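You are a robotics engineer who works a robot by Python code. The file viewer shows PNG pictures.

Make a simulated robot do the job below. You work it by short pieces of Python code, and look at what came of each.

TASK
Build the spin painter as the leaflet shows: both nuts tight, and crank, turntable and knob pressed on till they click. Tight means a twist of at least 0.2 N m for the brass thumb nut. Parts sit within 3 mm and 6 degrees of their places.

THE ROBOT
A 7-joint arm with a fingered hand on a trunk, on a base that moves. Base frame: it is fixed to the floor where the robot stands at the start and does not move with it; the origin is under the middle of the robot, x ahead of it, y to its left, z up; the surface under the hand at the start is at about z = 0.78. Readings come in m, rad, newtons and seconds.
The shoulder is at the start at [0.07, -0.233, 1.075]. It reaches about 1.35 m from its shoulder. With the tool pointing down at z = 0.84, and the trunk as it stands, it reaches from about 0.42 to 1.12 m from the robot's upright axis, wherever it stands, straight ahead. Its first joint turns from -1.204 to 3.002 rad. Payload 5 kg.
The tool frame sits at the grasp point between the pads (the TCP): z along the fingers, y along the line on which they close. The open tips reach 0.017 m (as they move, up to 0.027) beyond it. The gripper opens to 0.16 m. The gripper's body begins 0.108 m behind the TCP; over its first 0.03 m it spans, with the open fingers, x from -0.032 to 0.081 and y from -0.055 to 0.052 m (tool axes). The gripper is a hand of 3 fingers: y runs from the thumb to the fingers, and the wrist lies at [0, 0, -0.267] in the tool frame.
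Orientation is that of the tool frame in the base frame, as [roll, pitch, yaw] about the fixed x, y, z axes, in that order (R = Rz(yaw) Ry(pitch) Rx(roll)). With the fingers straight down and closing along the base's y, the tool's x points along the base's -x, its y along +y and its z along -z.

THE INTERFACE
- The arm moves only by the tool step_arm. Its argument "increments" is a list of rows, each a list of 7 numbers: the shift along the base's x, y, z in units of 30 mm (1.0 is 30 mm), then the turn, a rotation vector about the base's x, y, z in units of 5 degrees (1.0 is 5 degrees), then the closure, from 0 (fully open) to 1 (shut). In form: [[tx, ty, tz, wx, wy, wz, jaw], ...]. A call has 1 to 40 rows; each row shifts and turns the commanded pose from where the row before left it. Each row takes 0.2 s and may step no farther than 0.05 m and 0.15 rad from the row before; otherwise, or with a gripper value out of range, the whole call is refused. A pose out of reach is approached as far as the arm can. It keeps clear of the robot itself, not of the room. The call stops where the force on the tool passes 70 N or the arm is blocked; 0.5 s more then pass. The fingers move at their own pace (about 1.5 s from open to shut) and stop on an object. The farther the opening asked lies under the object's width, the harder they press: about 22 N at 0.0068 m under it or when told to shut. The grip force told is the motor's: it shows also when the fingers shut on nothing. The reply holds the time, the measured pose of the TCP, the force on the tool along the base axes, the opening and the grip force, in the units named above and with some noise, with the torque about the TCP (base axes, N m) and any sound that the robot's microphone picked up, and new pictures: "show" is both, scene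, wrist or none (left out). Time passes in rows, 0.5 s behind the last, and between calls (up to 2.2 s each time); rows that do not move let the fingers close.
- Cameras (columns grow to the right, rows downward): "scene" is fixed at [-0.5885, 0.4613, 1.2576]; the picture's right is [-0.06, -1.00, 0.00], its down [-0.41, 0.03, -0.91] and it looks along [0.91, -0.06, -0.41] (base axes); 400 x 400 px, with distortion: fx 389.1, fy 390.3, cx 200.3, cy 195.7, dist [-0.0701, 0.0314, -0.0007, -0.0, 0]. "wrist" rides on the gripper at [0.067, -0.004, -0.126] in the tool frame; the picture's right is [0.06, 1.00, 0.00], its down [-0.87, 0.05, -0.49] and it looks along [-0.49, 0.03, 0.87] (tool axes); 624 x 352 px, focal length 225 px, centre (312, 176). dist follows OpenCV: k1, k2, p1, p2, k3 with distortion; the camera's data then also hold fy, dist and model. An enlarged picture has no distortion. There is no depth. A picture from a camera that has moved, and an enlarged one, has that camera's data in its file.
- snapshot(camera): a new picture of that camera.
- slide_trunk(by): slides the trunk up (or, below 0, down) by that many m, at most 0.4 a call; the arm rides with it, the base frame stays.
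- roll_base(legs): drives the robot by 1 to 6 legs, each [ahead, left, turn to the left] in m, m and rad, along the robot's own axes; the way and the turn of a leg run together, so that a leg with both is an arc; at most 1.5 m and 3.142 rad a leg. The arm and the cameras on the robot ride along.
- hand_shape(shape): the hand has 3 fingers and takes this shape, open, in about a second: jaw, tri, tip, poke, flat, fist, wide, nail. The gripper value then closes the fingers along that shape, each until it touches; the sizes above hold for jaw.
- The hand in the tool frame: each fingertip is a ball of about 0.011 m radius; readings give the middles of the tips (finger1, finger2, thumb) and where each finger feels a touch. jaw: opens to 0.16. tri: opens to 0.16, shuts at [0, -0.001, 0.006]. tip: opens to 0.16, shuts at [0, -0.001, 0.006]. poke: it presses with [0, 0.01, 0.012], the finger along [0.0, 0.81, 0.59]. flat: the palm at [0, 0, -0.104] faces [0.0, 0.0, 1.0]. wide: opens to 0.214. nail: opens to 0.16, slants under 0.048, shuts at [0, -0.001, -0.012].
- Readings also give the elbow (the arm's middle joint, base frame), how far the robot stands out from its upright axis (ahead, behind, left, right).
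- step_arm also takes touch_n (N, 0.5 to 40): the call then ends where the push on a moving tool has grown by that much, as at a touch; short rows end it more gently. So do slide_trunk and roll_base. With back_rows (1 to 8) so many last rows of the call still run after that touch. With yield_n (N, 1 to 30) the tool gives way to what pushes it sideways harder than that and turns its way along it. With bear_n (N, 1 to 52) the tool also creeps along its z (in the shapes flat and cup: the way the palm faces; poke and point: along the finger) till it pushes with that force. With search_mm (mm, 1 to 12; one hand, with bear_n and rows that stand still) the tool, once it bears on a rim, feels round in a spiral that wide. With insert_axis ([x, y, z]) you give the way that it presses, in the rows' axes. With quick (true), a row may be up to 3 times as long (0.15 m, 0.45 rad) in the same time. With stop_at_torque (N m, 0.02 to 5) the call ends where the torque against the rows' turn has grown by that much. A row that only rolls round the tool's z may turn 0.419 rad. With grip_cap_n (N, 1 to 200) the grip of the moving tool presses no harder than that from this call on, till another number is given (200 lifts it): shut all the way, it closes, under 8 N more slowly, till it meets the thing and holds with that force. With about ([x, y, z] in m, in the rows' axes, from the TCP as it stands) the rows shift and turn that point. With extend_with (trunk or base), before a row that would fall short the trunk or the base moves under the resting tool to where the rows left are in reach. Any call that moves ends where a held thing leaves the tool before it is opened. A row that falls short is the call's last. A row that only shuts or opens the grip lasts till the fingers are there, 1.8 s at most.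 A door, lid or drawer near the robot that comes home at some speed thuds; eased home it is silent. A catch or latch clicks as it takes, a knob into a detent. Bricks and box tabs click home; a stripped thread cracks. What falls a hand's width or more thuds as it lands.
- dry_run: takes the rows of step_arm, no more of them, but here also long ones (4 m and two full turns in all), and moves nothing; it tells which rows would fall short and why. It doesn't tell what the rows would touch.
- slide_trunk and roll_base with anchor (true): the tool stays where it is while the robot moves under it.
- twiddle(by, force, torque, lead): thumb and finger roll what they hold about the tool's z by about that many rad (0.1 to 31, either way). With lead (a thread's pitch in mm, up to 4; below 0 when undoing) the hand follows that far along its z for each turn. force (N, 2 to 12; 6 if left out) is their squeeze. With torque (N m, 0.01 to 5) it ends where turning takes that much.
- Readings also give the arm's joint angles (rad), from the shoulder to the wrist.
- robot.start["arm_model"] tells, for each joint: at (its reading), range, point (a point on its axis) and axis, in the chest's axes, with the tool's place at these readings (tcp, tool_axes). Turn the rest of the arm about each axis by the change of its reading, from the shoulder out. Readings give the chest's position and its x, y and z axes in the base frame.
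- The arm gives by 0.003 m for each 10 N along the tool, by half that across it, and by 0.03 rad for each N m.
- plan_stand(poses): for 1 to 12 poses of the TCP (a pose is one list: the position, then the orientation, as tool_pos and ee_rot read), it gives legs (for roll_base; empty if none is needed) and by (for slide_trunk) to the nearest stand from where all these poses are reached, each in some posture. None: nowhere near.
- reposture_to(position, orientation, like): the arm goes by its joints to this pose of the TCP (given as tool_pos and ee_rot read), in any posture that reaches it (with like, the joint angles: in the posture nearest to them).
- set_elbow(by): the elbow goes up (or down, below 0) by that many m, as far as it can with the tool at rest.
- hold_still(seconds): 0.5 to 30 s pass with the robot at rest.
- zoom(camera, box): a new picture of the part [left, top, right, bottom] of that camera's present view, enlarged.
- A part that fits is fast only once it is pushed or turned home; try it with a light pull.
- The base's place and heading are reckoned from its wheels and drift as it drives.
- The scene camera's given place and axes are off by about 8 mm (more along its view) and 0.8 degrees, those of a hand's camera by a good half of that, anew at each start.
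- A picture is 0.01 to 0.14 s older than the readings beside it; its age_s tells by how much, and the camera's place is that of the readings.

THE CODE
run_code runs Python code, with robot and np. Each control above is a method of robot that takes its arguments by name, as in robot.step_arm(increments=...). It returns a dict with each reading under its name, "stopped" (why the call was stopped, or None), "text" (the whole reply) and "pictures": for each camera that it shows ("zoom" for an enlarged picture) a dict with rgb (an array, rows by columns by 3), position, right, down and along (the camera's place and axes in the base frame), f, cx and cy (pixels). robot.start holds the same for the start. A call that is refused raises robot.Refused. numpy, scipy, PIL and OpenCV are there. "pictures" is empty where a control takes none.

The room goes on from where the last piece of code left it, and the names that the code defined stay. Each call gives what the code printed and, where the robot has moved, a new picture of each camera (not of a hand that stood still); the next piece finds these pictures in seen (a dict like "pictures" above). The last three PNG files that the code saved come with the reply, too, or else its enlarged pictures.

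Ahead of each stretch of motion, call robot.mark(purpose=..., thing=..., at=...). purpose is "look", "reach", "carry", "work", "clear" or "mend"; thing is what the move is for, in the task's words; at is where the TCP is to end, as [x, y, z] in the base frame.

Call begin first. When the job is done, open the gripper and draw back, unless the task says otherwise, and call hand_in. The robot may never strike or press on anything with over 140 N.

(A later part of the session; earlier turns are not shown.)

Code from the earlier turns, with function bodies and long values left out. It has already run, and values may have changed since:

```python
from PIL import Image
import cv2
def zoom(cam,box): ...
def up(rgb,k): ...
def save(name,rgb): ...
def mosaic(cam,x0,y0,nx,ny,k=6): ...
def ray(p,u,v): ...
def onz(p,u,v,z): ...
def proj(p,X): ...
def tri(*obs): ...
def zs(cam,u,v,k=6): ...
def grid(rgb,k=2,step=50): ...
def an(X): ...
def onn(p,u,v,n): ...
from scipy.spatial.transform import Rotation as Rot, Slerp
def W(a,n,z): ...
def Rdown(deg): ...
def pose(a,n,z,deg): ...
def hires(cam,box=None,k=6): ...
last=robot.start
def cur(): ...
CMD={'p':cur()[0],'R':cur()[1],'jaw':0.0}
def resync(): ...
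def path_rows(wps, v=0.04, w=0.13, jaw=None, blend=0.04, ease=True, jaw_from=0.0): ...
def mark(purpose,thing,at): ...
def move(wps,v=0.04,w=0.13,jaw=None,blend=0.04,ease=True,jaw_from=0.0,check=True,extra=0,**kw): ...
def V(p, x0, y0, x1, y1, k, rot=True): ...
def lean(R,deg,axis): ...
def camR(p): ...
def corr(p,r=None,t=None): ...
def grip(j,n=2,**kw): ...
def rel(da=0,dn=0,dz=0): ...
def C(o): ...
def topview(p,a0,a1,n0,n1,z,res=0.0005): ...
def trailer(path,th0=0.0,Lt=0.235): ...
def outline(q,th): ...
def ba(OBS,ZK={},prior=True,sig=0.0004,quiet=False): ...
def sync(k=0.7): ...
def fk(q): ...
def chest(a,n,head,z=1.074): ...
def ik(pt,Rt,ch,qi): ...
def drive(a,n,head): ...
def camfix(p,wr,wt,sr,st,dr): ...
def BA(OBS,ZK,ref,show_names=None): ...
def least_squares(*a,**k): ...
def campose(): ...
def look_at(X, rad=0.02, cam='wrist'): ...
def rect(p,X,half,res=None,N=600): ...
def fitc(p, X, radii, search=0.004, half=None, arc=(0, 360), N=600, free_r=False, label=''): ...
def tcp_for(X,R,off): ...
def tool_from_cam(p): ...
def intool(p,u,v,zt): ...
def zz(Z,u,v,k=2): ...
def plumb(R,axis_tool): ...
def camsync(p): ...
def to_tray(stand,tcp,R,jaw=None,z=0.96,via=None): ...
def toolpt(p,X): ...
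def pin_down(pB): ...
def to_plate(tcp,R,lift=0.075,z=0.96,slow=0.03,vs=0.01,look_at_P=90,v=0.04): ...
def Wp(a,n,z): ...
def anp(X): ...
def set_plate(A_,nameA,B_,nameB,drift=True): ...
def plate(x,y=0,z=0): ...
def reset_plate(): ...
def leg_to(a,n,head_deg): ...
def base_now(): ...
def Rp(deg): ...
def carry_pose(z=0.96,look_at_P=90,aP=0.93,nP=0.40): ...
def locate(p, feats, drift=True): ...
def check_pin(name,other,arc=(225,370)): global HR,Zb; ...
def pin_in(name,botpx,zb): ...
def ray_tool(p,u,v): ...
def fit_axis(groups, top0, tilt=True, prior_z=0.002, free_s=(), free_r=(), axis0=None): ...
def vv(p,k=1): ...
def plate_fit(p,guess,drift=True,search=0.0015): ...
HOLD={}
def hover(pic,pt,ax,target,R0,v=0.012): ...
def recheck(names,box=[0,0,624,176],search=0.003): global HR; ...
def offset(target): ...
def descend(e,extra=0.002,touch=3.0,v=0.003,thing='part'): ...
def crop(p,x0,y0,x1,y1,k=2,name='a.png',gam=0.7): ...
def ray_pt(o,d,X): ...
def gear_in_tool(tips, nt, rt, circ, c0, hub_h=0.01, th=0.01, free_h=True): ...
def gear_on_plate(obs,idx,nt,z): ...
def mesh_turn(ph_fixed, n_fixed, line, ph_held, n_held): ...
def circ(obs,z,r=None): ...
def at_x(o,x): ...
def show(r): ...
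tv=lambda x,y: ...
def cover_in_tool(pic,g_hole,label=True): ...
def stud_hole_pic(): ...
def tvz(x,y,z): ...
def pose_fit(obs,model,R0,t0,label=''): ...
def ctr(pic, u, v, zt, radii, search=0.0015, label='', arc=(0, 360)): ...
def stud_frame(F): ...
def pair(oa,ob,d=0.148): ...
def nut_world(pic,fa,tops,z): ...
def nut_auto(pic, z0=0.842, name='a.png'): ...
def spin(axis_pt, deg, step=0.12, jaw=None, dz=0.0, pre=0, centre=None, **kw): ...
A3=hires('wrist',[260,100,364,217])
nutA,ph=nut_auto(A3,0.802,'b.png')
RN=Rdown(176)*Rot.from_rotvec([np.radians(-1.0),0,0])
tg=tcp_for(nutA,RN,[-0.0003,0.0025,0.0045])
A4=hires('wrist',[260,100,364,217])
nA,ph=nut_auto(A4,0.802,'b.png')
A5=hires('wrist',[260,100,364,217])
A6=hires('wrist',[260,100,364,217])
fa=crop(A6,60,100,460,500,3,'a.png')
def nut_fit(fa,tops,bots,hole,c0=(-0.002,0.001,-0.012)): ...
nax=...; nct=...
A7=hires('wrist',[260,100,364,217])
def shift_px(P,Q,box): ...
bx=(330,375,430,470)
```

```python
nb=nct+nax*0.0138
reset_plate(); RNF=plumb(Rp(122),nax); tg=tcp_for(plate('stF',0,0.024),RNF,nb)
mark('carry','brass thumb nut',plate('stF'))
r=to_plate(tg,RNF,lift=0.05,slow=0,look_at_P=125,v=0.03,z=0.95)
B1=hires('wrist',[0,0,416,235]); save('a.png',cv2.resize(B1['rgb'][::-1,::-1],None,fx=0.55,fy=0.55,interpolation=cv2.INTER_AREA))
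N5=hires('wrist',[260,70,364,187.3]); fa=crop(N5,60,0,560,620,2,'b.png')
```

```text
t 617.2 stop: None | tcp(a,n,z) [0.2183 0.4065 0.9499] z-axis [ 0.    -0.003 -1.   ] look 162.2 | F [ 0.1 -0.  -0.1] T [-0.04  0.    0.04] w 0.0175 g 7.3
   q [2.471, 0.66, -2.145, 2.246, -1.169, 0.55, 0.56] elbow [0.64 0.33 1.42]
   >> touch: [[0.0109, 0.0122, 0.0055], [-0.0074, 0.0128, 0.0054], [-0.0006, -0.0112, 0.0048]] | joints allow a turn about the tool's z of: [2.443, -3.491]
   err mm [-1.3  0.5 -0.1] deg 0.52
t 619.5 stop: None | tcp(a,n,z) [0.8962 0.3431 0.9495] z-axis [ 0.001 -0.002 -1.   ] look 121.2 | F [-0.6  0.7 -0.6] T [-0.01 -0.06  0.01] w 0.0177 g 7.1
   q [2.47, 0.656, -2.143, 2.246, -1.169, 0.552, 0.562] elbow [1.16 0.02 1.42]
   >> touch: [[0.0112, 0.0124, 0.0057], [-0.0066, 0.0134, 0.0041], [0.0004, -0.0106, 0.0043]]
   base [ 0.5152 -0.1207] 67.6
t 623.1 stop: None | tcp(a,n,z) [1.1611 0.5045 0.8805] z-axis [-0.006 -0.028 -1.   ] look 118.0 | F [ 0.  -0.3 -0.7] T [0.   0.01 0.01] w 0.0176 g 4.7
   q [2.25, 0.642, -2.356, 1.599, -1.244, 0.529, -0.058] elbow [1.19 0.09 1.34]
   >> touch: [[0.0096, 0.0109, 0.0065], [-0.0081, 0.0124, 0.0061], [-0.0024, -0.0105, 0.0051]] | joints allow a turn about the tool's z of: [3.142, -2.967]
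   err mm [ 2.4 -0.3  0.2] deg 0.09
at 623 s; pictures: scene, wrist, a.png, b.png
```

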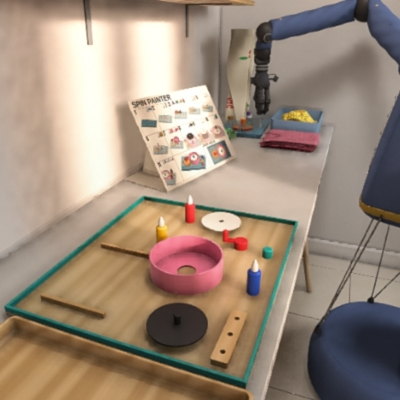

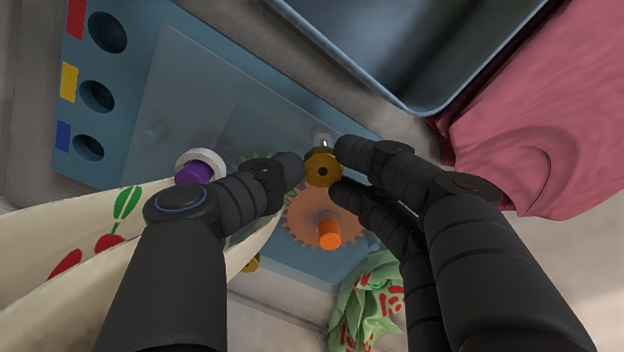

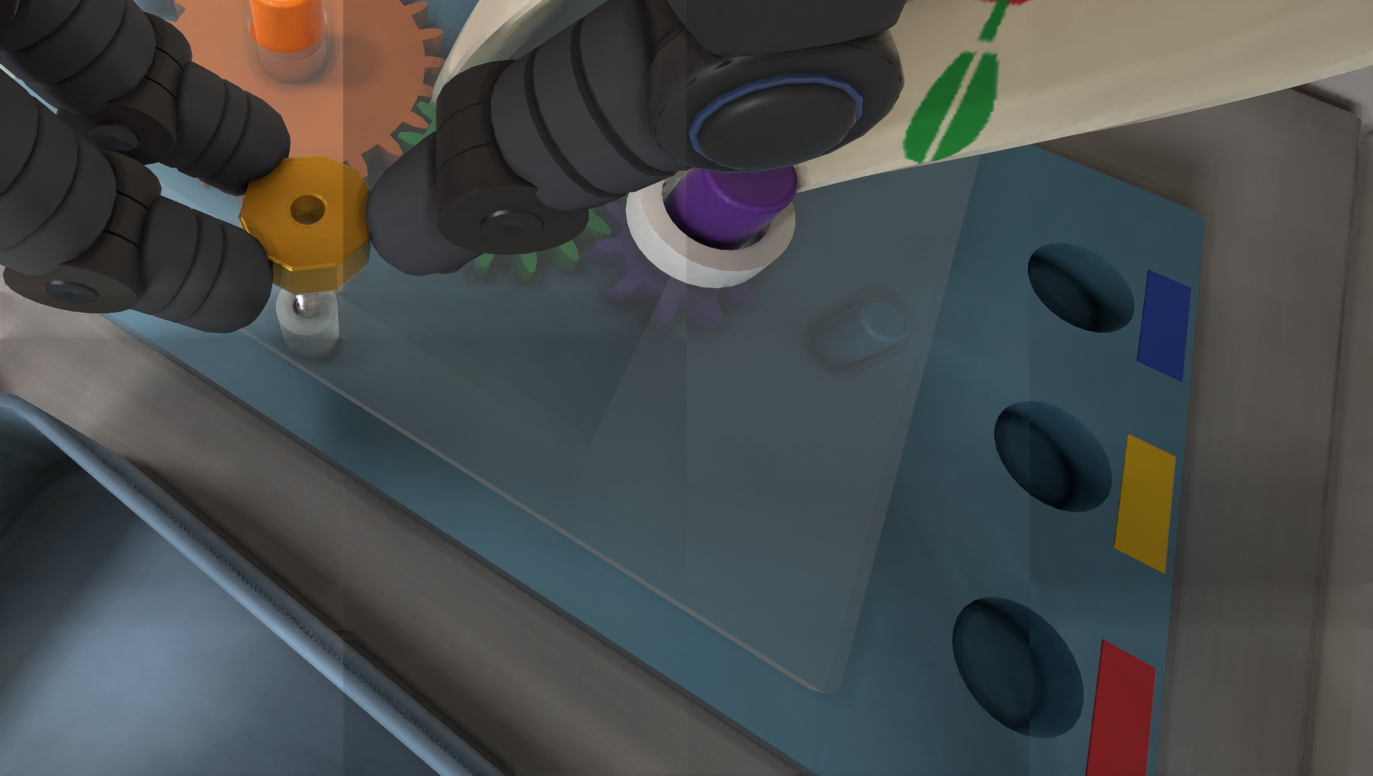

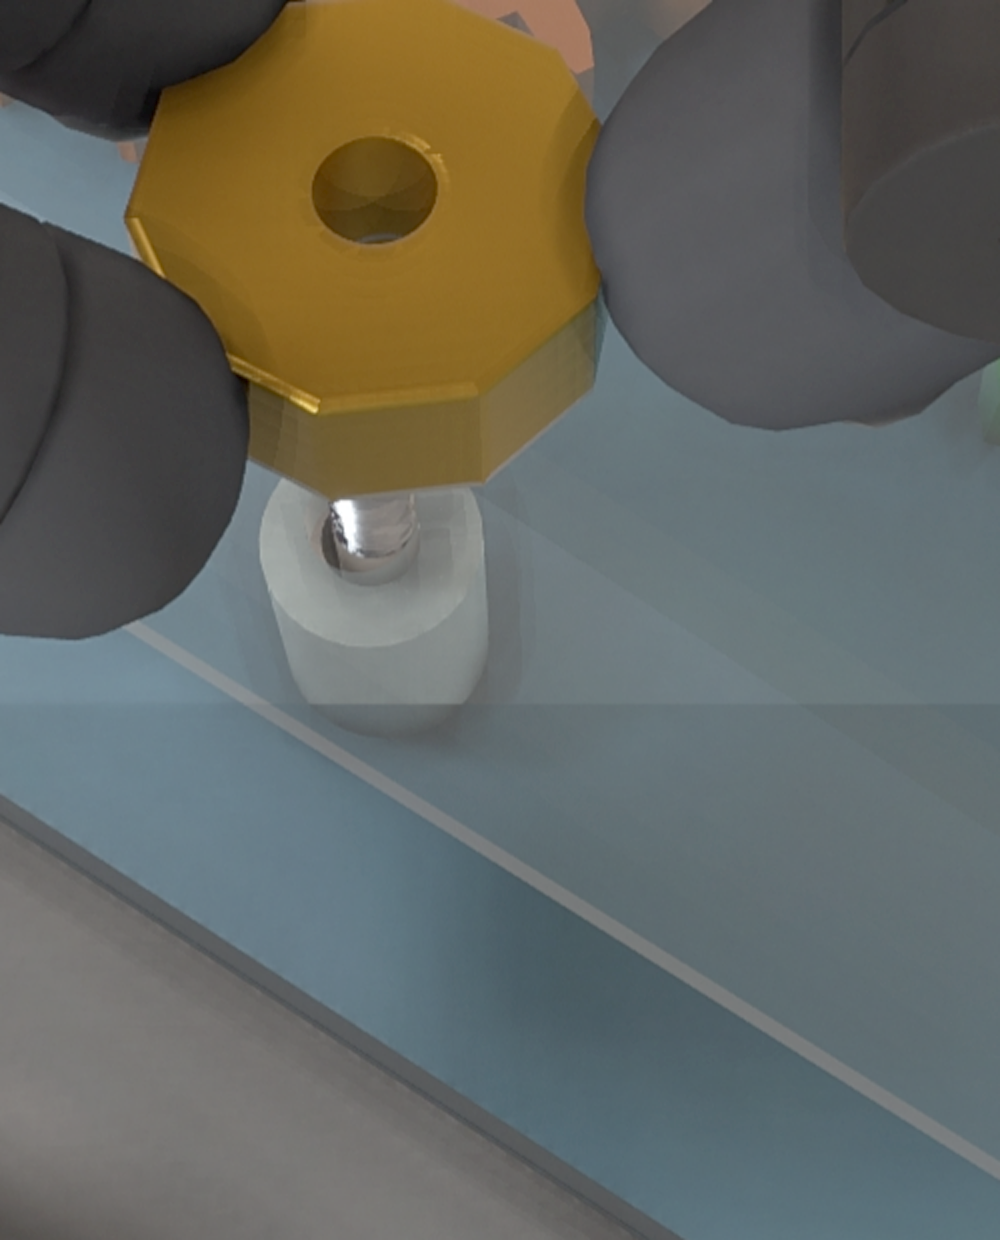

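```python
nct,nax,nph=nut_fit(fa,{-3:(124,218),-5:(318,415),-6:(480,395),-7:(598,295),-9:(557,50)},{-5:(333,499),-6:(486,483),-7:(595,388)},[(312,194),(438,187),(377,137),(373,245)],(0,0.004,0.004))
nb=nct+nax*0.0138; print(nb.round(4))
f=vv(B1,0.55); F={}; os_=[]
for n,px in (('red',(1018,667)),('yel',(1053,456)),('blue',(1081,288))):
    F[n],o=fitc(B1,onz(*C(f([px])[0]),0.80),[0.0138],0.002,N=300,label=n); os_.append(o)
F['spF']=circ(fa([(260,550),(278,600),(320,636),(370,647),(425,630),(468,580)]),plate('spF')[2],0.008)[0]
locate(B1,F); save('a.png',np.hstack(os_))
fb=crop(N5,200,220,330,350,7,'b.png'); h,w=N5['rgb'].shape[:2]; im=np.array(Image.open('b.png'))
for z in (0.0217,0.0272):
    for t in np.linspace(0,2*np.pi,30):
        u,v=proj(corr(N5),plate(0.055+0.003*np.cos(t),-0.074+0.003*np.sin(t),z))[0]; cv2.circle(im,(int((w-1-u-200+.5)*7),int((h-1-v-220+.5)*7)),2,(255,0,0),-1)
save('b.png',im)
```

```text
face mm [-0.1  3.7  4.9] +- [0.6 0.1 1.1] tilt [ 2.9 -1.5] +- [0.4 0.6] phase 187.5 rt,h,th [13.6 10.  10.5] rms 0.44
[0.0006 0.0033 0.0187]
  fit red [1.3384 0.519  0.8   ] off mm [-0.4  0.3] score 0.87 r x1.000
  fit yel [1.3387 0.574  0.8   ] off mm [-0.3  0.4] score 0.82 r x1.000
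  fit blue [1.3391 0.629  0.8   ] off mm [-0.3  0.6] score 0.85 r x1.000
  plate s1 [1.1008 0.5751 0.8012] angle -0.37 res mm [0.17 0.04 0.11 0.07]
at 623 s; pictures: a.png, b.png
```

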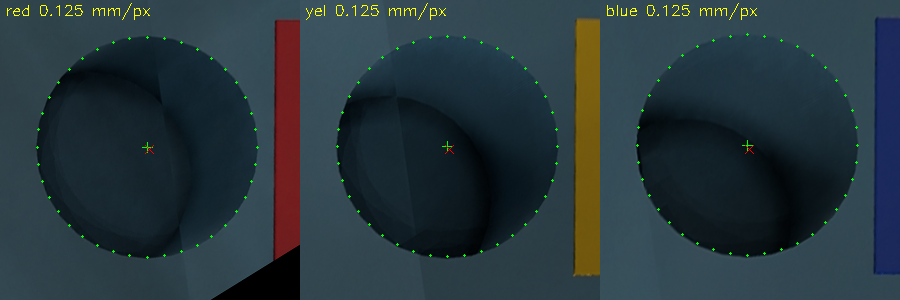

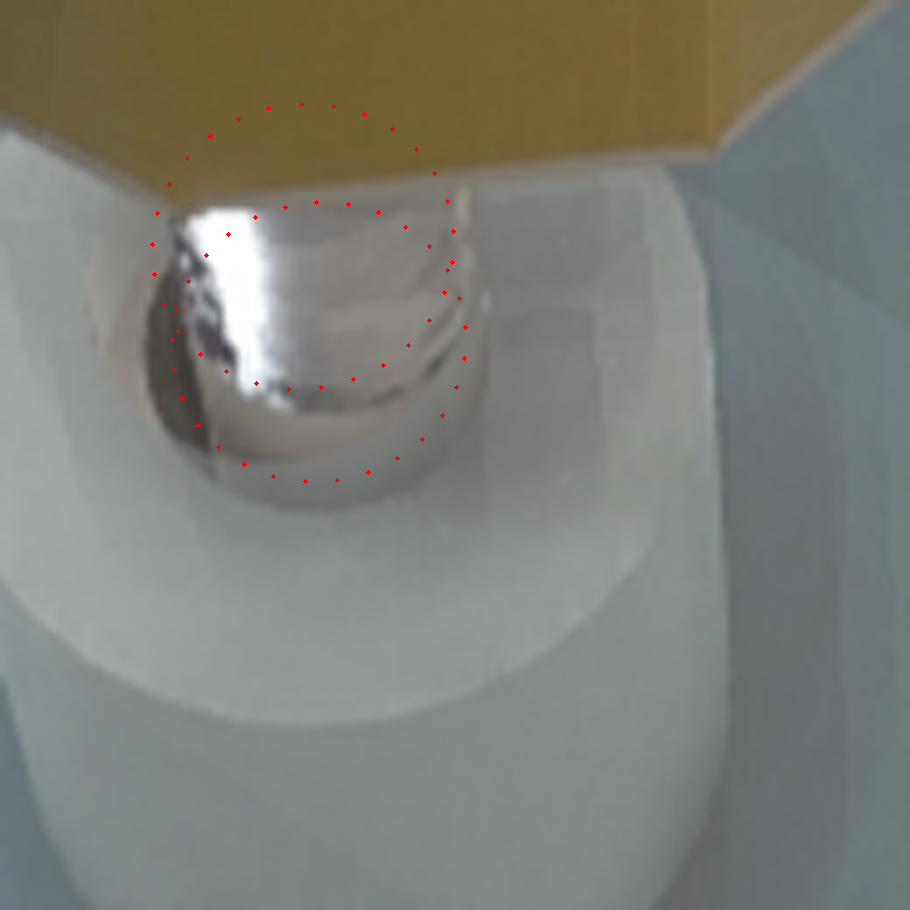

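```python
tc,Rc=tool_from_cam(B1); stud=plate('stF')+Rc.apply([0.0005,-0.0004,0])
ft0=circ(fa([(300,692),(340,727),(392,738),(440,724),(478,680)]),plate('fF')[2],0.008)[0]; sp0=F['spF']; print(an(stud),an(ft0),an(sp0))
mark('carry','brass thumb nut',stud)
r=hover(B1,nb,nax,stud+[0,0,0.003],RNF,v=0.006)
HR=hires('wrist',[260,70,364,187.3]); fa=crop(HR,60,0,560,620,2,'b.png'); F2={}; os_=[]
for n in ('red','yel','blue'):
    Z=look_at(plate(n),0.018); F2[n],o=fitc(Z,plate(n),[0.0138],0.003,N=300,label=n); os_.append(o)
save('a.png',np.hstack(os_))
```

```text
[1.1559 0.5005 0.8382] [1.1555 0.5006 0.8007] [1.1551 0.5009 0.8222]
t 624.6 stop: None | tcp(a,n,z) [1.1595 0.5024 0.8588] z-axis [-0.054  0.028 -0.998] look 118.0 | F [-0.4 -0.2 -0.4] T [0.01 0.02 0.04] w 0.017 g 4.8
   q [2.194, 0.726, -2.274, 1.635, -1.232, 0.464, -0.051] elbow [1.22 0.07 1.31]
   >> touch: [[0.0097, 0.0122, 0.0065], [-0.0076, 0.0129, 0.006], [-0.002, -0.0116, 0.006]] | joints allow a turn about the tool's z of: [3.142, -2.967]
   err mm [ 0.1  0.3 -1. ] deg 0.45
  fit red [1.3369 0.5191 0.8007] off mm [-1.   0.5] score 0.79 r x1.000
  fit yel [1.3372 0.5736 0.8007] off mm [-1.1 -0. ] score 0.79 r x1.000
  fit blue [1.3375 0.6281 0.8007] off mm [-1.1 -0.5] score 0.88 r x1.000
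at 625 s; pictures: scene, wrist, b.png, a.png
```

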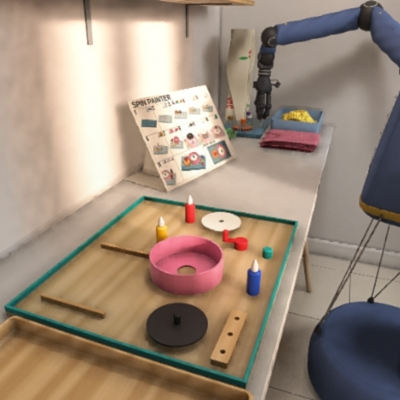

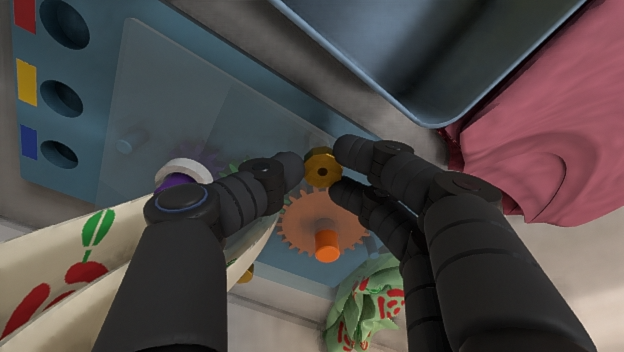

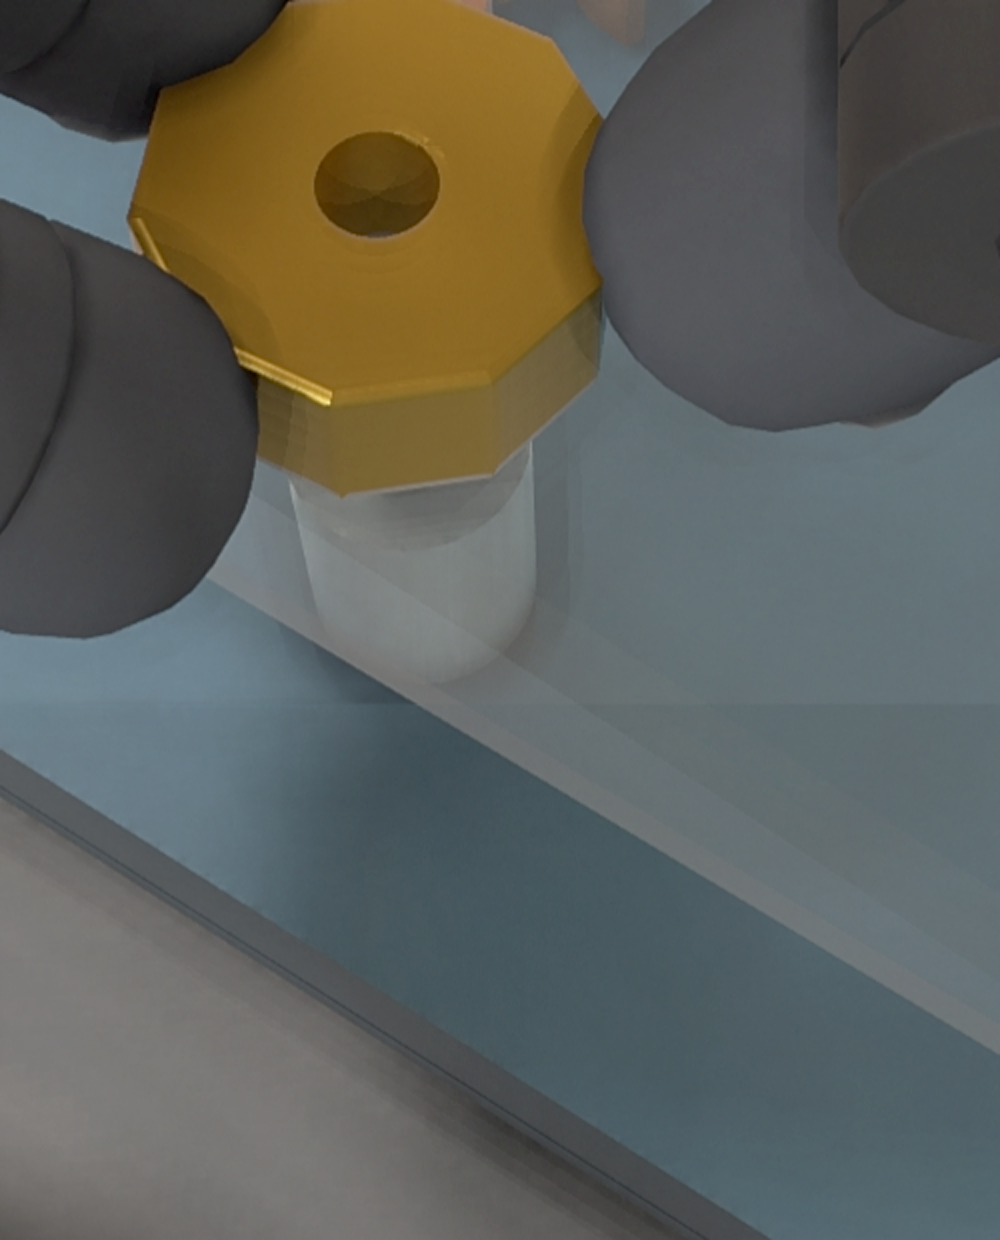

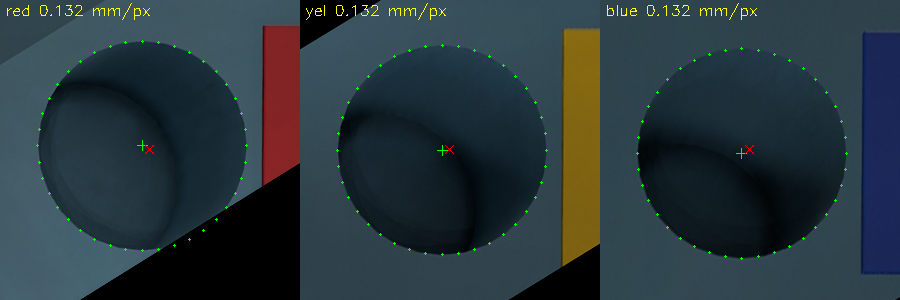

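```python
nct,nax,nph=nut_fit(fa,{-3:(128,220),-5:(331,406),-6:(493,383),-7:(601,283),-9:(550,40)},{-5:(343,497),-6:(496,474),-7:(599,372)},[(314,187),(440,181),(379,131),(375,238)],(0,0.004,0.004))
nb=nct+nax*0.0138
F2['spF']=circ(fa([(296,488),(340,533),(405,551),(470,533),(520,480)]),plate('spF')[2],0.008)[0]
d0=stud-plate('stF'); locate(HR,F2,False); stud=plate('stF')+d0
HOLD.update(pt=nb,ax=nax); e=offset(stud)
Rn=plumb(CMD['R'],nax); tg=tcp_for(stud,Rn,nb)
mark('work','brass thumb nut',tg-[0,0,0.004])
r=move([(tg+[0,0,0.002],Rn),(tg-[0,0,0.008],Rn)],v=0.0015,w=0.02,blend=0,ease=False,touch_n=2.5)
HR2=hires('wrist',[260,100,364,217]); nF,ph=nut_auto(HR2,0.846); print('stud',an(stud)); save('b.png',up(zs('scene',255,120,6)['rgb'],2))
```

```text
face mm [-0.5  3.7  5.1] +- [0.6 0.1 1.1] tilt [ 3.2 -1.1] +- [0.4 0.6] phase 185.0 rt,h,th [13.5 10.  10.6] rms 0.65
  plate s1 [1.1007 0.576  0.7999] angle -0.35 res mm [0.12 0.03 0.07 0.04]
off mm [ 0.3  0.5 -2.5] lean deg [-0.5 -0.8]
t 626.9 stop: stopped in row 8: the force on the tool changed by as much as was asked; the commanded pose now lies on the row's line, as far along as the tool got | tcp(a,n,z) [1.1605 0.5013 0.8519] z-axis [-0.046  0.044 -0.998] look 118.3 | F [-1.9  3.1 -1.6] T [ 0.03  0.06 -0.02] w 0.0173 g 6.6
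   q [2.187, 0.738, -2.269, 1.651, -1.216, 0.435, -0.04] elbow [1.22 0.06 1.31]
   >> touch: [[0.0108, 0.0114, 0.0063], [-0.0083, 0.0129, 0.0061], [-0.0029, -0.0101, 0.005]] | joints allow a turn about the tool's z of: [2.967, -2.967] | stopped in row 8: the force on the tool changed by as much as was asked; the commanded pose now lies on the row's line, as far along as the tool got
   err mm [ 1.  -1.2  4.3] deg 0.25
  fit hole [1.1564 0.5006 0.846 ] off mm [-1.8 -0.7] score 0.86 r x1.000
  nut [1.1559 0.5013 0.8445] tool mm [-0.9  4.   4.5] phase 16.7 score 0.72
stud [1.1558 0.5014 0.8369]
at 627 s; pictures: scene, wrist, a.png, b.png
```

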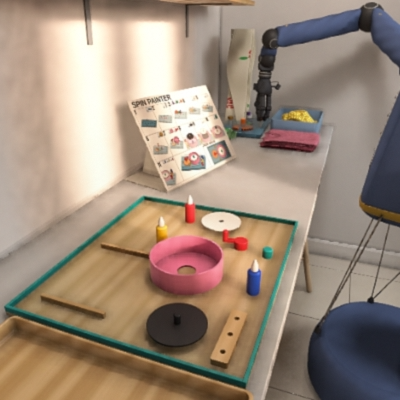

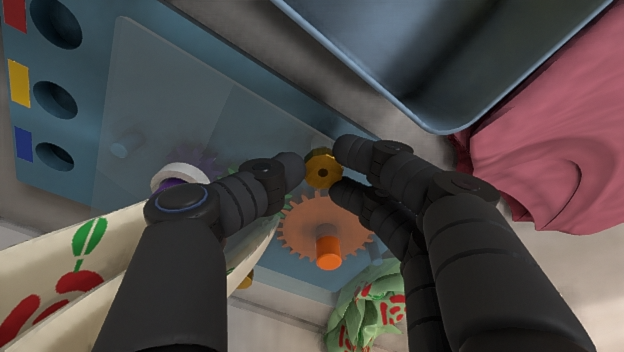

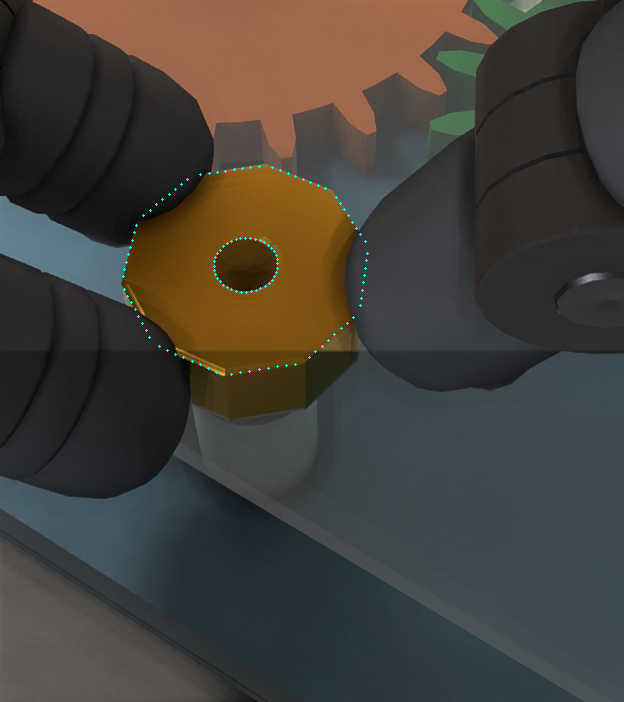

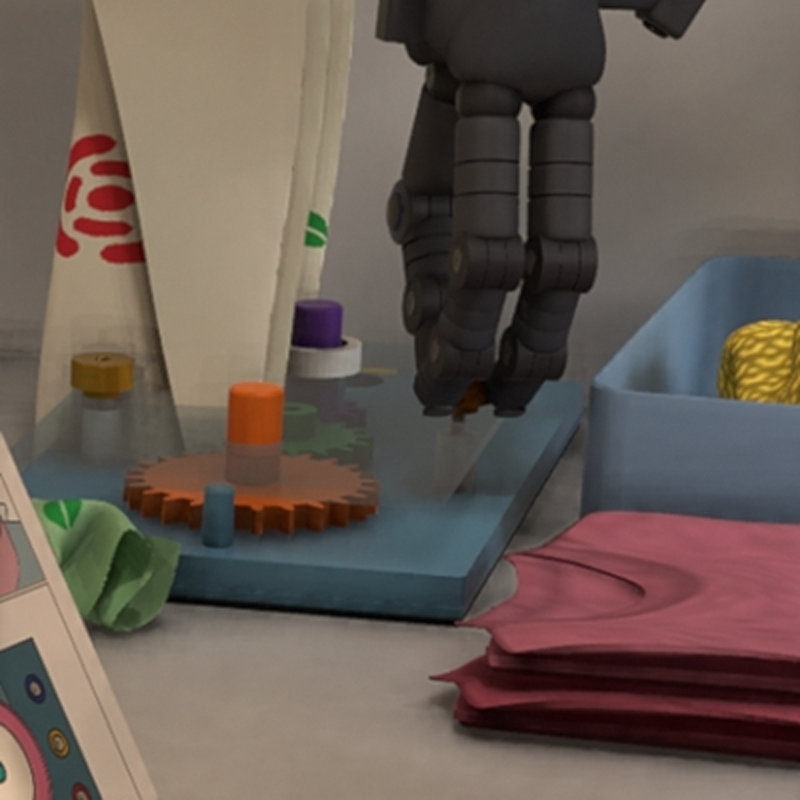

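```python
CMD['p'],CMD['R']=tool_from_cam(HR2)
r=spin(nF,165,0.12,dz=-0.0012,centre=np.array([-0.0002,0.004,0.0045]),stop_at_torque=0.15)
U1=hires('wrist',[260,100,364,217]); n1,ph=nut_auto(U1,0.845,'b.png')
grip(0.835,1)
U2=hires('wrist',[260,100,364,217]); nF,ph=nut_auto(U2,0.845); save('c.png',up(zs('scene',255,120,6)['rgb'],2))
```

```text
t 632.2 stop: None | tcp(a,n,z) [1.1537 0.4999 0.8516] z-axis [ 0.047 -0.034 -0.998] look -46.7 | F [ 0.8  5.1 -1.5] T [0.03 0.06 0.05] w 0.0159 g 6.7
   q [2.138, 0.693, -2.197, 1.634, -1.36, 0.379, 2.836] elbow [1.21 0.09 1.3 ]
   >> touch: [[0.0094, 0.0117, 0.0065], [-0.0096, 0.0125, 0.0066], [0.0004, -0.0089, 0.0053]] | joints allow a turn about the tool's z of: [0.175, -5.934]
  fit hole [1.1581 0.5018 0.845 ] off mm [3.  1.4] score 0.92 r x1.000
  nut [1.1579 0.502  0.8453] tool mm [-0.4  5.1  5.9] phase 4.1 score 0.73
t 634.9 stop: None | tcp(a,n,z) [1.154  0.5002 0.8516] z-axis [ 0.048 -0.037 -0.998] look -46.8 | F [-0.7 -0.2 -0.4] T [-0.   -0.01  0.03] w 0.0262 g 0.1
   q [2.135, 0.689, -2.196, 1.628, -1.363, 0.379, 2.833] elbow [1.21 0.09 1.3 ]
   >> mean force: [0.15, 0.29, -0.13] | joints allow a turn about the tool's z of: [0.175, -5.934]
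  fit hole [1.1579 0.5018 0.845 ] off mm [2.8 0.9] score 0.93 r x1.000
  nut [1.1579 0.5019 0.845 ] tool mm [-0.9  4.7  5.5] phase 3.5 score 0.92
at 635 s; pictures: scene, wrist, b.png, a.png, c.png
```

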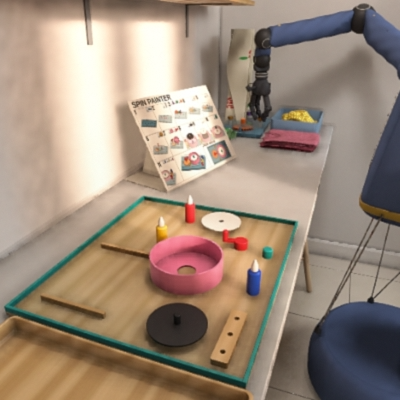

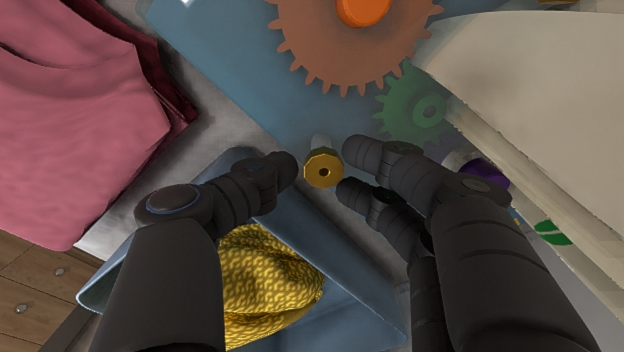

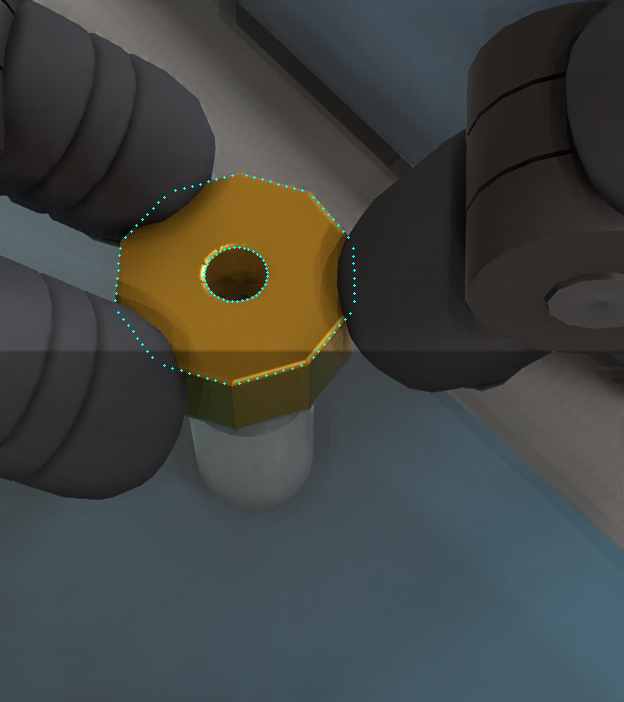

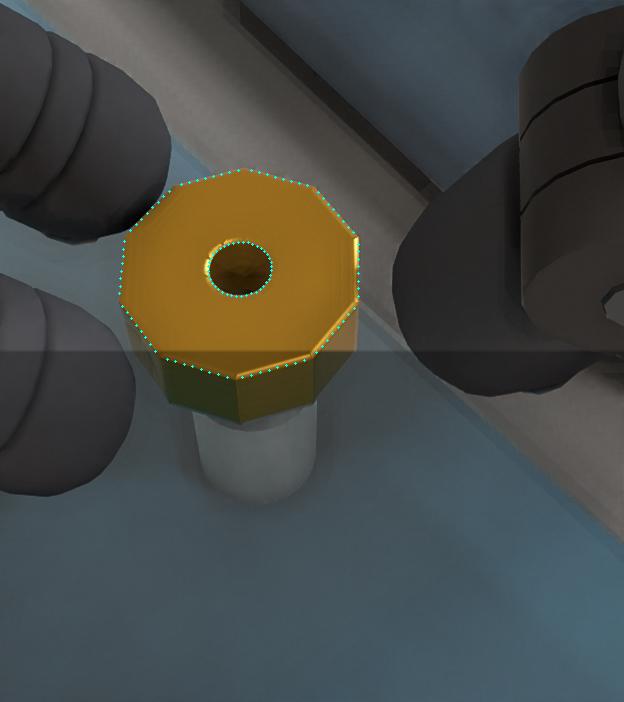

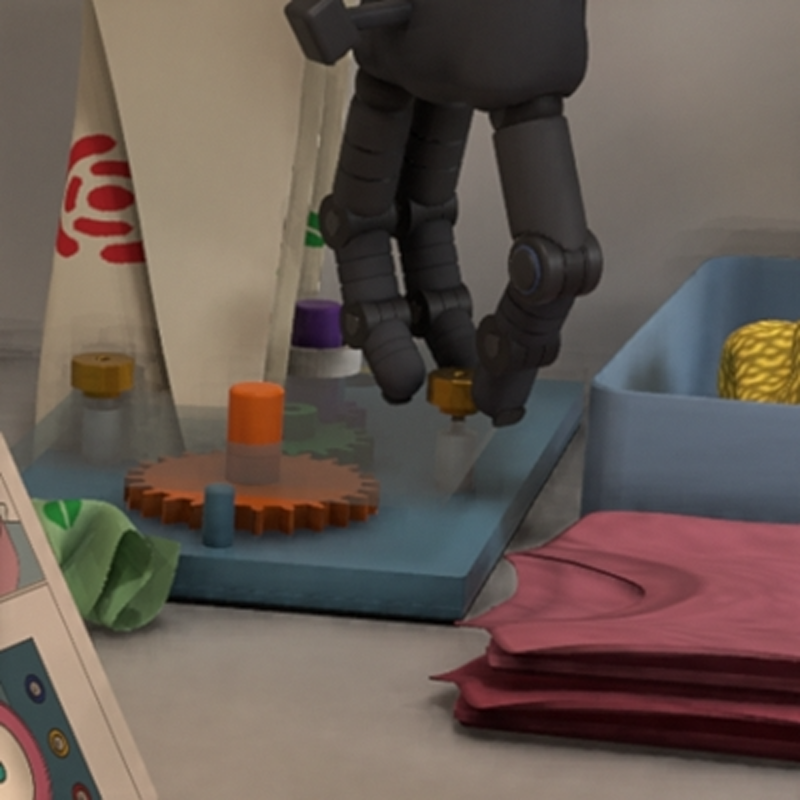

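```python
def turn_to(axis_pt,look,z,centre,step=0.148,dip=0.8,jaw=None,**kw):
    # go round the upright line through axis_pt to the given look, ending plumb and centred
    p0,R0=CMD['p'].copy(),CMD['R']; l0=np.degrees(np.arctan2(*an(R0.apply([-1,0,0]))[1::-1]))
    n=max(2,int(np.ceil(abs(np.radians(look-l0))/step))); j=CMD['jaw'] if jaw is None else jaw
    tilt0=Rdown(l0).inv()*R0; tilt1=Rot.from_rotvec([np.radians(-dip),0,0]); c0=R0.inv().apply(axis_pt-p0); rows=[]; p,R=p0,R0
    for i in range(1,n+1):
        s=min(1,i/min(n,6)); Rn=Rdown(l0+(look-l0)*i/n)*Rot.from_rotvec(tilt0.as_rotvec()*(1-s)+tilt1.as_rotvec()*s)
        c=np.r_[c0[:2]*(1-s)+np.array(centre)*s,c0[2]]; q=axis_pt-Rn.apply(c); q[2]=p0[2]+(z-p0[2])*s
        rows.append([float(x) for x in np.r_[(q-p)/0.03,(Rn*R.inv()).as_rotvec()/np.radians(5),j]]); p,R=q,Rn
    r=show(robot.step_arm(increments=rows,**kw)); CMD['jaw']=j
    if r['stopped']: resync()
    else: CMD['p'],CMD['R']=p,R
    return r
LOG=[]
def stroke():
    global nF,U
    U=hires('wrist',[260,100,364,217]); nF,ph=nut_auto(U,nF[2]); CMD['p'],CMD['R']=tool_from_cam(U)
    turn_to(nF,120,0.8478,(0,0.0037),step=0.143)
    U=hires('wrist',[260,100,364,217]); nF,ph=nut_auto(U,nF[2]); CMD['p'],CMD['R']=tool_from_cam(U)
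    grip(1.0,1,grip_cap_n=7)
    r=turn_to(nF,-48,CMD['p'][2],(0,0.0037),step=0.14,stop_at_torque=0.09)
    U=hires('wrist',[260,100,364,217]); n2,ph2=nut_auto(U,nF[2],'b.png'); LOG.append((ph,ph2,toolpt(U,n2).round(4),r['stopped'])); print('nut turned (mod 36)',round((ph-ph2)%36,1))
    grip(0.835,1); return r
mark('work','brass thumb nut',np.r_[nF[:2],0.8478])
r=stroke(); save('c.png',up(zs('scene',255,120,6)['rgb'],2))
```

```text
fit hole [1.1579 0.5018 0.845 ] off mm [2.8 0.9] score 0.93 r x1.000
  nut [1.1579 0.5018 0.8449] tool mm [-0.9  4.7  5.5] phase 3.5 score 0.92
t 639.6 stop: None | tcp(a,n,z) [1.1586 0.5025 0.8477] z-axis [-0.015 -0.012 -1.   ] look 120.0 | F [-0.7  0.7 -0.3] T [0.   0.01 0.01] w 0.0263 g 0.0
   q [2.197, 0.677, -2.325, 1.625, -1.223, 0.468, -0.07] elbow [1.21 0.08 1.32]
   >> joints allow a turn about the tool's z of: [3.142, -2.967]
  fit hole [1.1553 0.4998 0.8449] off mm [-1.7 -0.7] score 0.88 r x1.000
  nut [1.1554 0.4997 0.8451] tool mm [-0.1  3.8  2.8] phase 4.0 score 0.90
t 640.5 stop: None | tcp(a,n,z) [1.1589 0.5025 0.8478] z-axis [-0.012 -0.01  -1.   ] look 119.9 | F [ 0.7 -0.4 -0.6] T [-0.02  0.01  0.02] w 0.0169 g 7.1
   q [2.199, 0.679, -2.325, 1.627, -1.223, 0.468, -0.068] elbow [1.21 0.08 1.32]
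   >> mean force: [0.31, 0.27, 0.26] | touch: [[0.0072, 0.014, 0.006], [-0.0094, 0.011, 0.0063], [0.002, -0.0098, 0.0045]] | joints allow a turn about the tool's z of: [3.142, -2.967]
t 645.1 stop: None | tcp(a,n,z) [1.1535 0.4981 0.8479] z-axis [ 0.006  0.008 -1.   ] look -48.1 | F [-1.4  2.1  0.4] T [0.01 0.03 0.04] w 0.0157 g 7.0
   q [2.107, 0.745, -2.138, 1.648, -1.353, 0.354, 2.854] elbow [1.23 0.07 1.28]
   >> touch: [[0.0079, 0.0123, 0.0055], [-0.0093, 0.0117, 0.0054], [0.0019, -0.0092, 0.0048]] | joints allow a turn about the tool's z of: [0.175, -5.934]
  fit hole [1.1581 0.5025 0.8451] off mm [3.  1.9] score 0.84 r x1.000
  nut [1.1584 0.5022 0.8442] tool mm [-1.1  5.5  3.1] phase 13.8 score 0.78
nut turned (mod 36) 26.2
t 646.1 stop: None | tcp(a,n,z) [1.1538 0.4978 0.8483] z-axis [ 0.005  0.01  -1.   ] look -47.8 | F [0.4 0.4 0. ] T [-0.   -0.01  0.02] w 0.025 g 0.2
   q [2.107, 0.745, -2.138, 1.646, -1.353, 0.354, 2.85] elbow [1.23 0.07 1.28]
   >> mean force: [0.17, 1.1, -0.63] | joints allow a turn about the tool's z of: [0.175, -5.934]
at 646 s; pictures: scene, wrist, a.png, b.png, c.png
```

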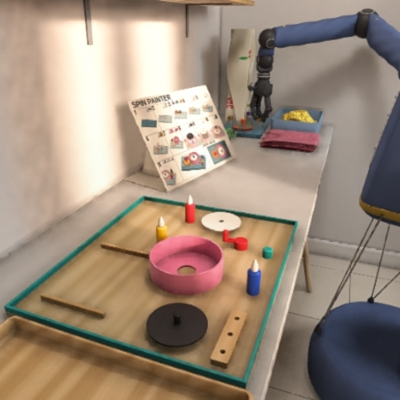

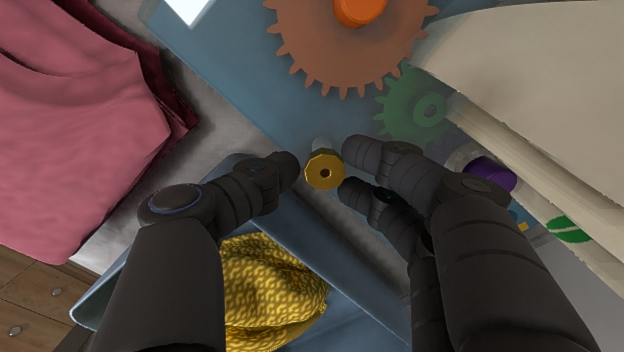

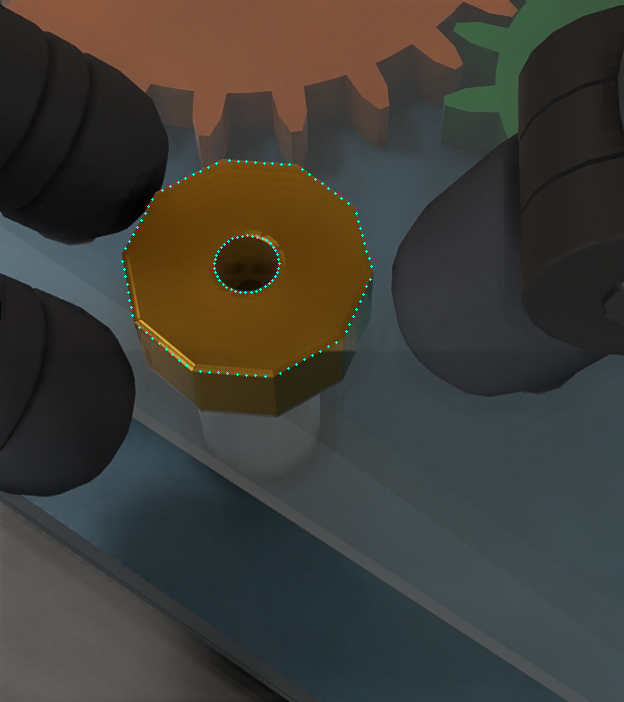

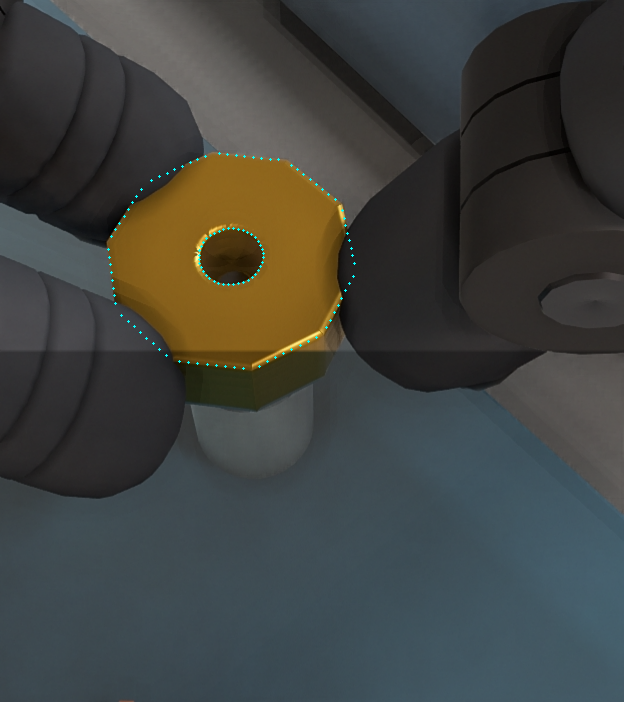

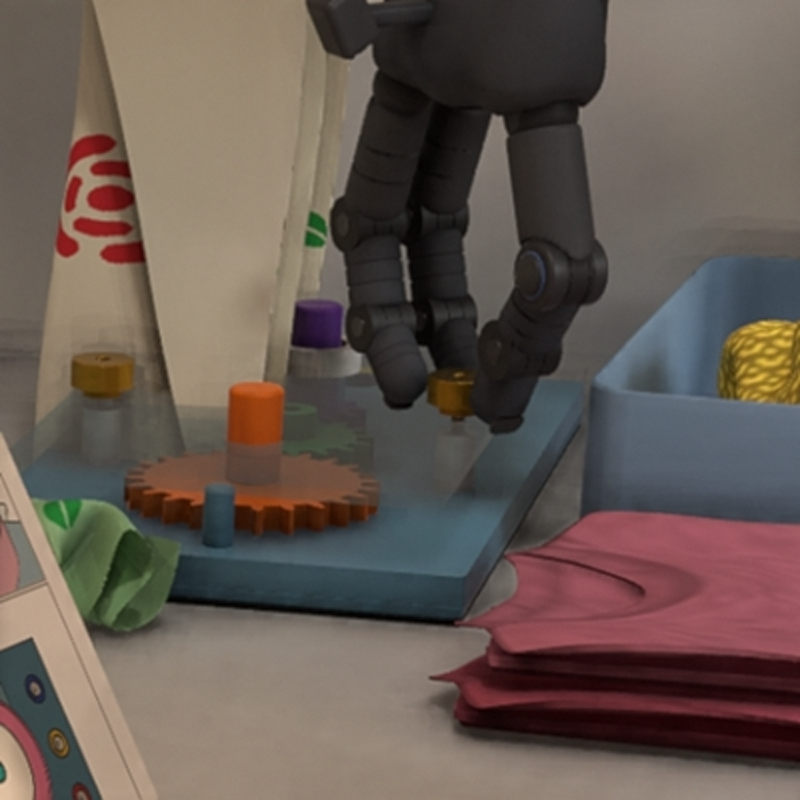

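```python
def axis_now(name='a.png'):
    global U,nF
    U=hires('wrist',[260,100,364,217]); nF,ph=nut_auto(U,nF[2],name); CMD['p'],CMD['R']=tool_from_cam(U); return nF-CMD['R'].apply([-0.0003,0.0015,0]),ph
CT=(0.0003,0.0022)
def stroke():
    ax,_=axis_now(); turn_to(ax,120,0.8478,CT,step=0.143)
    ax,ph=axis_now(); grip(1.0,1,grip_cap_n=7)
    r=turn_to(ax,-48,CMD['p'][2],CT,step=0.14,stop_at_torque=0.09)
    _,ph2=axis_now('b.png'); print('nut turned (mod 36)',round((ph-ph2)%36,1))
    grip(0.835,1); return r
import io,contextlib
for k in range(8):
    buf=io.StringIO()
    with contextlib.redirect_stdout(buf): r=stroke()
    L=buf.getvalue().split('\n'); print(k,r['stopped'],'| F',an(r['ft_force']).round(1),'Tz',r['ft_torque'][2],'w',r['gripper_width'],'elbow %.3f'%anp(r['elbow'])[0],[l for l in L if 'nut turned' in l or 'leant' in l],[l for l in L if l.startswith('  nut')][-1])
    if r['stopped'] or any('leant' in l for l in L) or r['gripper_width']<0.012 or np.linalg.norm(r['ft_force'])>6: break
save('c.png',up(zs('scene',255,120,6)['rgb'],2)); print(last['ee_rot'],last['joint angles'])
```

```text
0 None | F [-2.5  0.5  0.5] Tz 0.01 w 0.0168 elbow 1.224 ['nut turned (mod 36) 4.0']   nut [1.1583 0.501  0.8434] tool mm [0.1 3.5 3.5] phase 9.9 score 0.76
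1 None | F [-1.3 -2.6  0. ] Tz -0.01 w 0.0158 elbow 1.224 ['nut turned (mod 36) 24.2']   nut [1.1582 0.5022 0.8425] tool mm [-0.3  3.4  3. ] phase 21.2 score 0.77
2 None | F [-2.5 -1.3 -0.3] Tz 0.05 w 0.0155 elbow 1.222 ['nut turned (mod 36) 22.1']   nut [1.1578 0.5013 0.8433] tool mm [-0.2  3.5  4. ] phase 34.3 score 0.81
3 None | F [-0.5  3.6 -0.6] Tz 0.0 w 0.015 elbow 1.223 ['nut turned (mod 36) 14.7']   nut [1.1582 0.5015 0.8424] tool mm [-0.1  3.6  4.8] phase 19.5 score 0.73
4 None | F [-0.6 -2.3  0.3] Tz 0.0 w 0.0137 elbow 1.222 ['nut turned (mod 36) 26.9']   nut [1.1572 0.5012 0.8419] tool mm [-0.1  3.   6.9] phase 30.3 score 0.71
5 None | F [-1.3 -0.1  0.2] Tz 0.02 w 0.0172 elbow 1.222 ['nut turned (mod 36) 1.6']   nut [1.1575 0.5009 0.8407] tool mm [-0.1  3.   7.5] phase 29.4 score 0.70
6 stopped in row 21: the torque grew by the amount asked; the commanded pose is now the measured one | F [0.3 1.  1. ] Tz 0.14 w 0.0164 elbow 1.223 ['nut turned (mod 36) 23.1']   nut [1.1577 0.5018 0.8416] tool mm [0.3 2.6 6.3] phase 7.9 score 0.73
[3.126, 0.0, 1.874] [2.115, 0.74, -2.152, 1.644, -1.344, 0.356, 2.852]
at 727 s; pictures: scene, wrist, a.png, b.png, c.png
```

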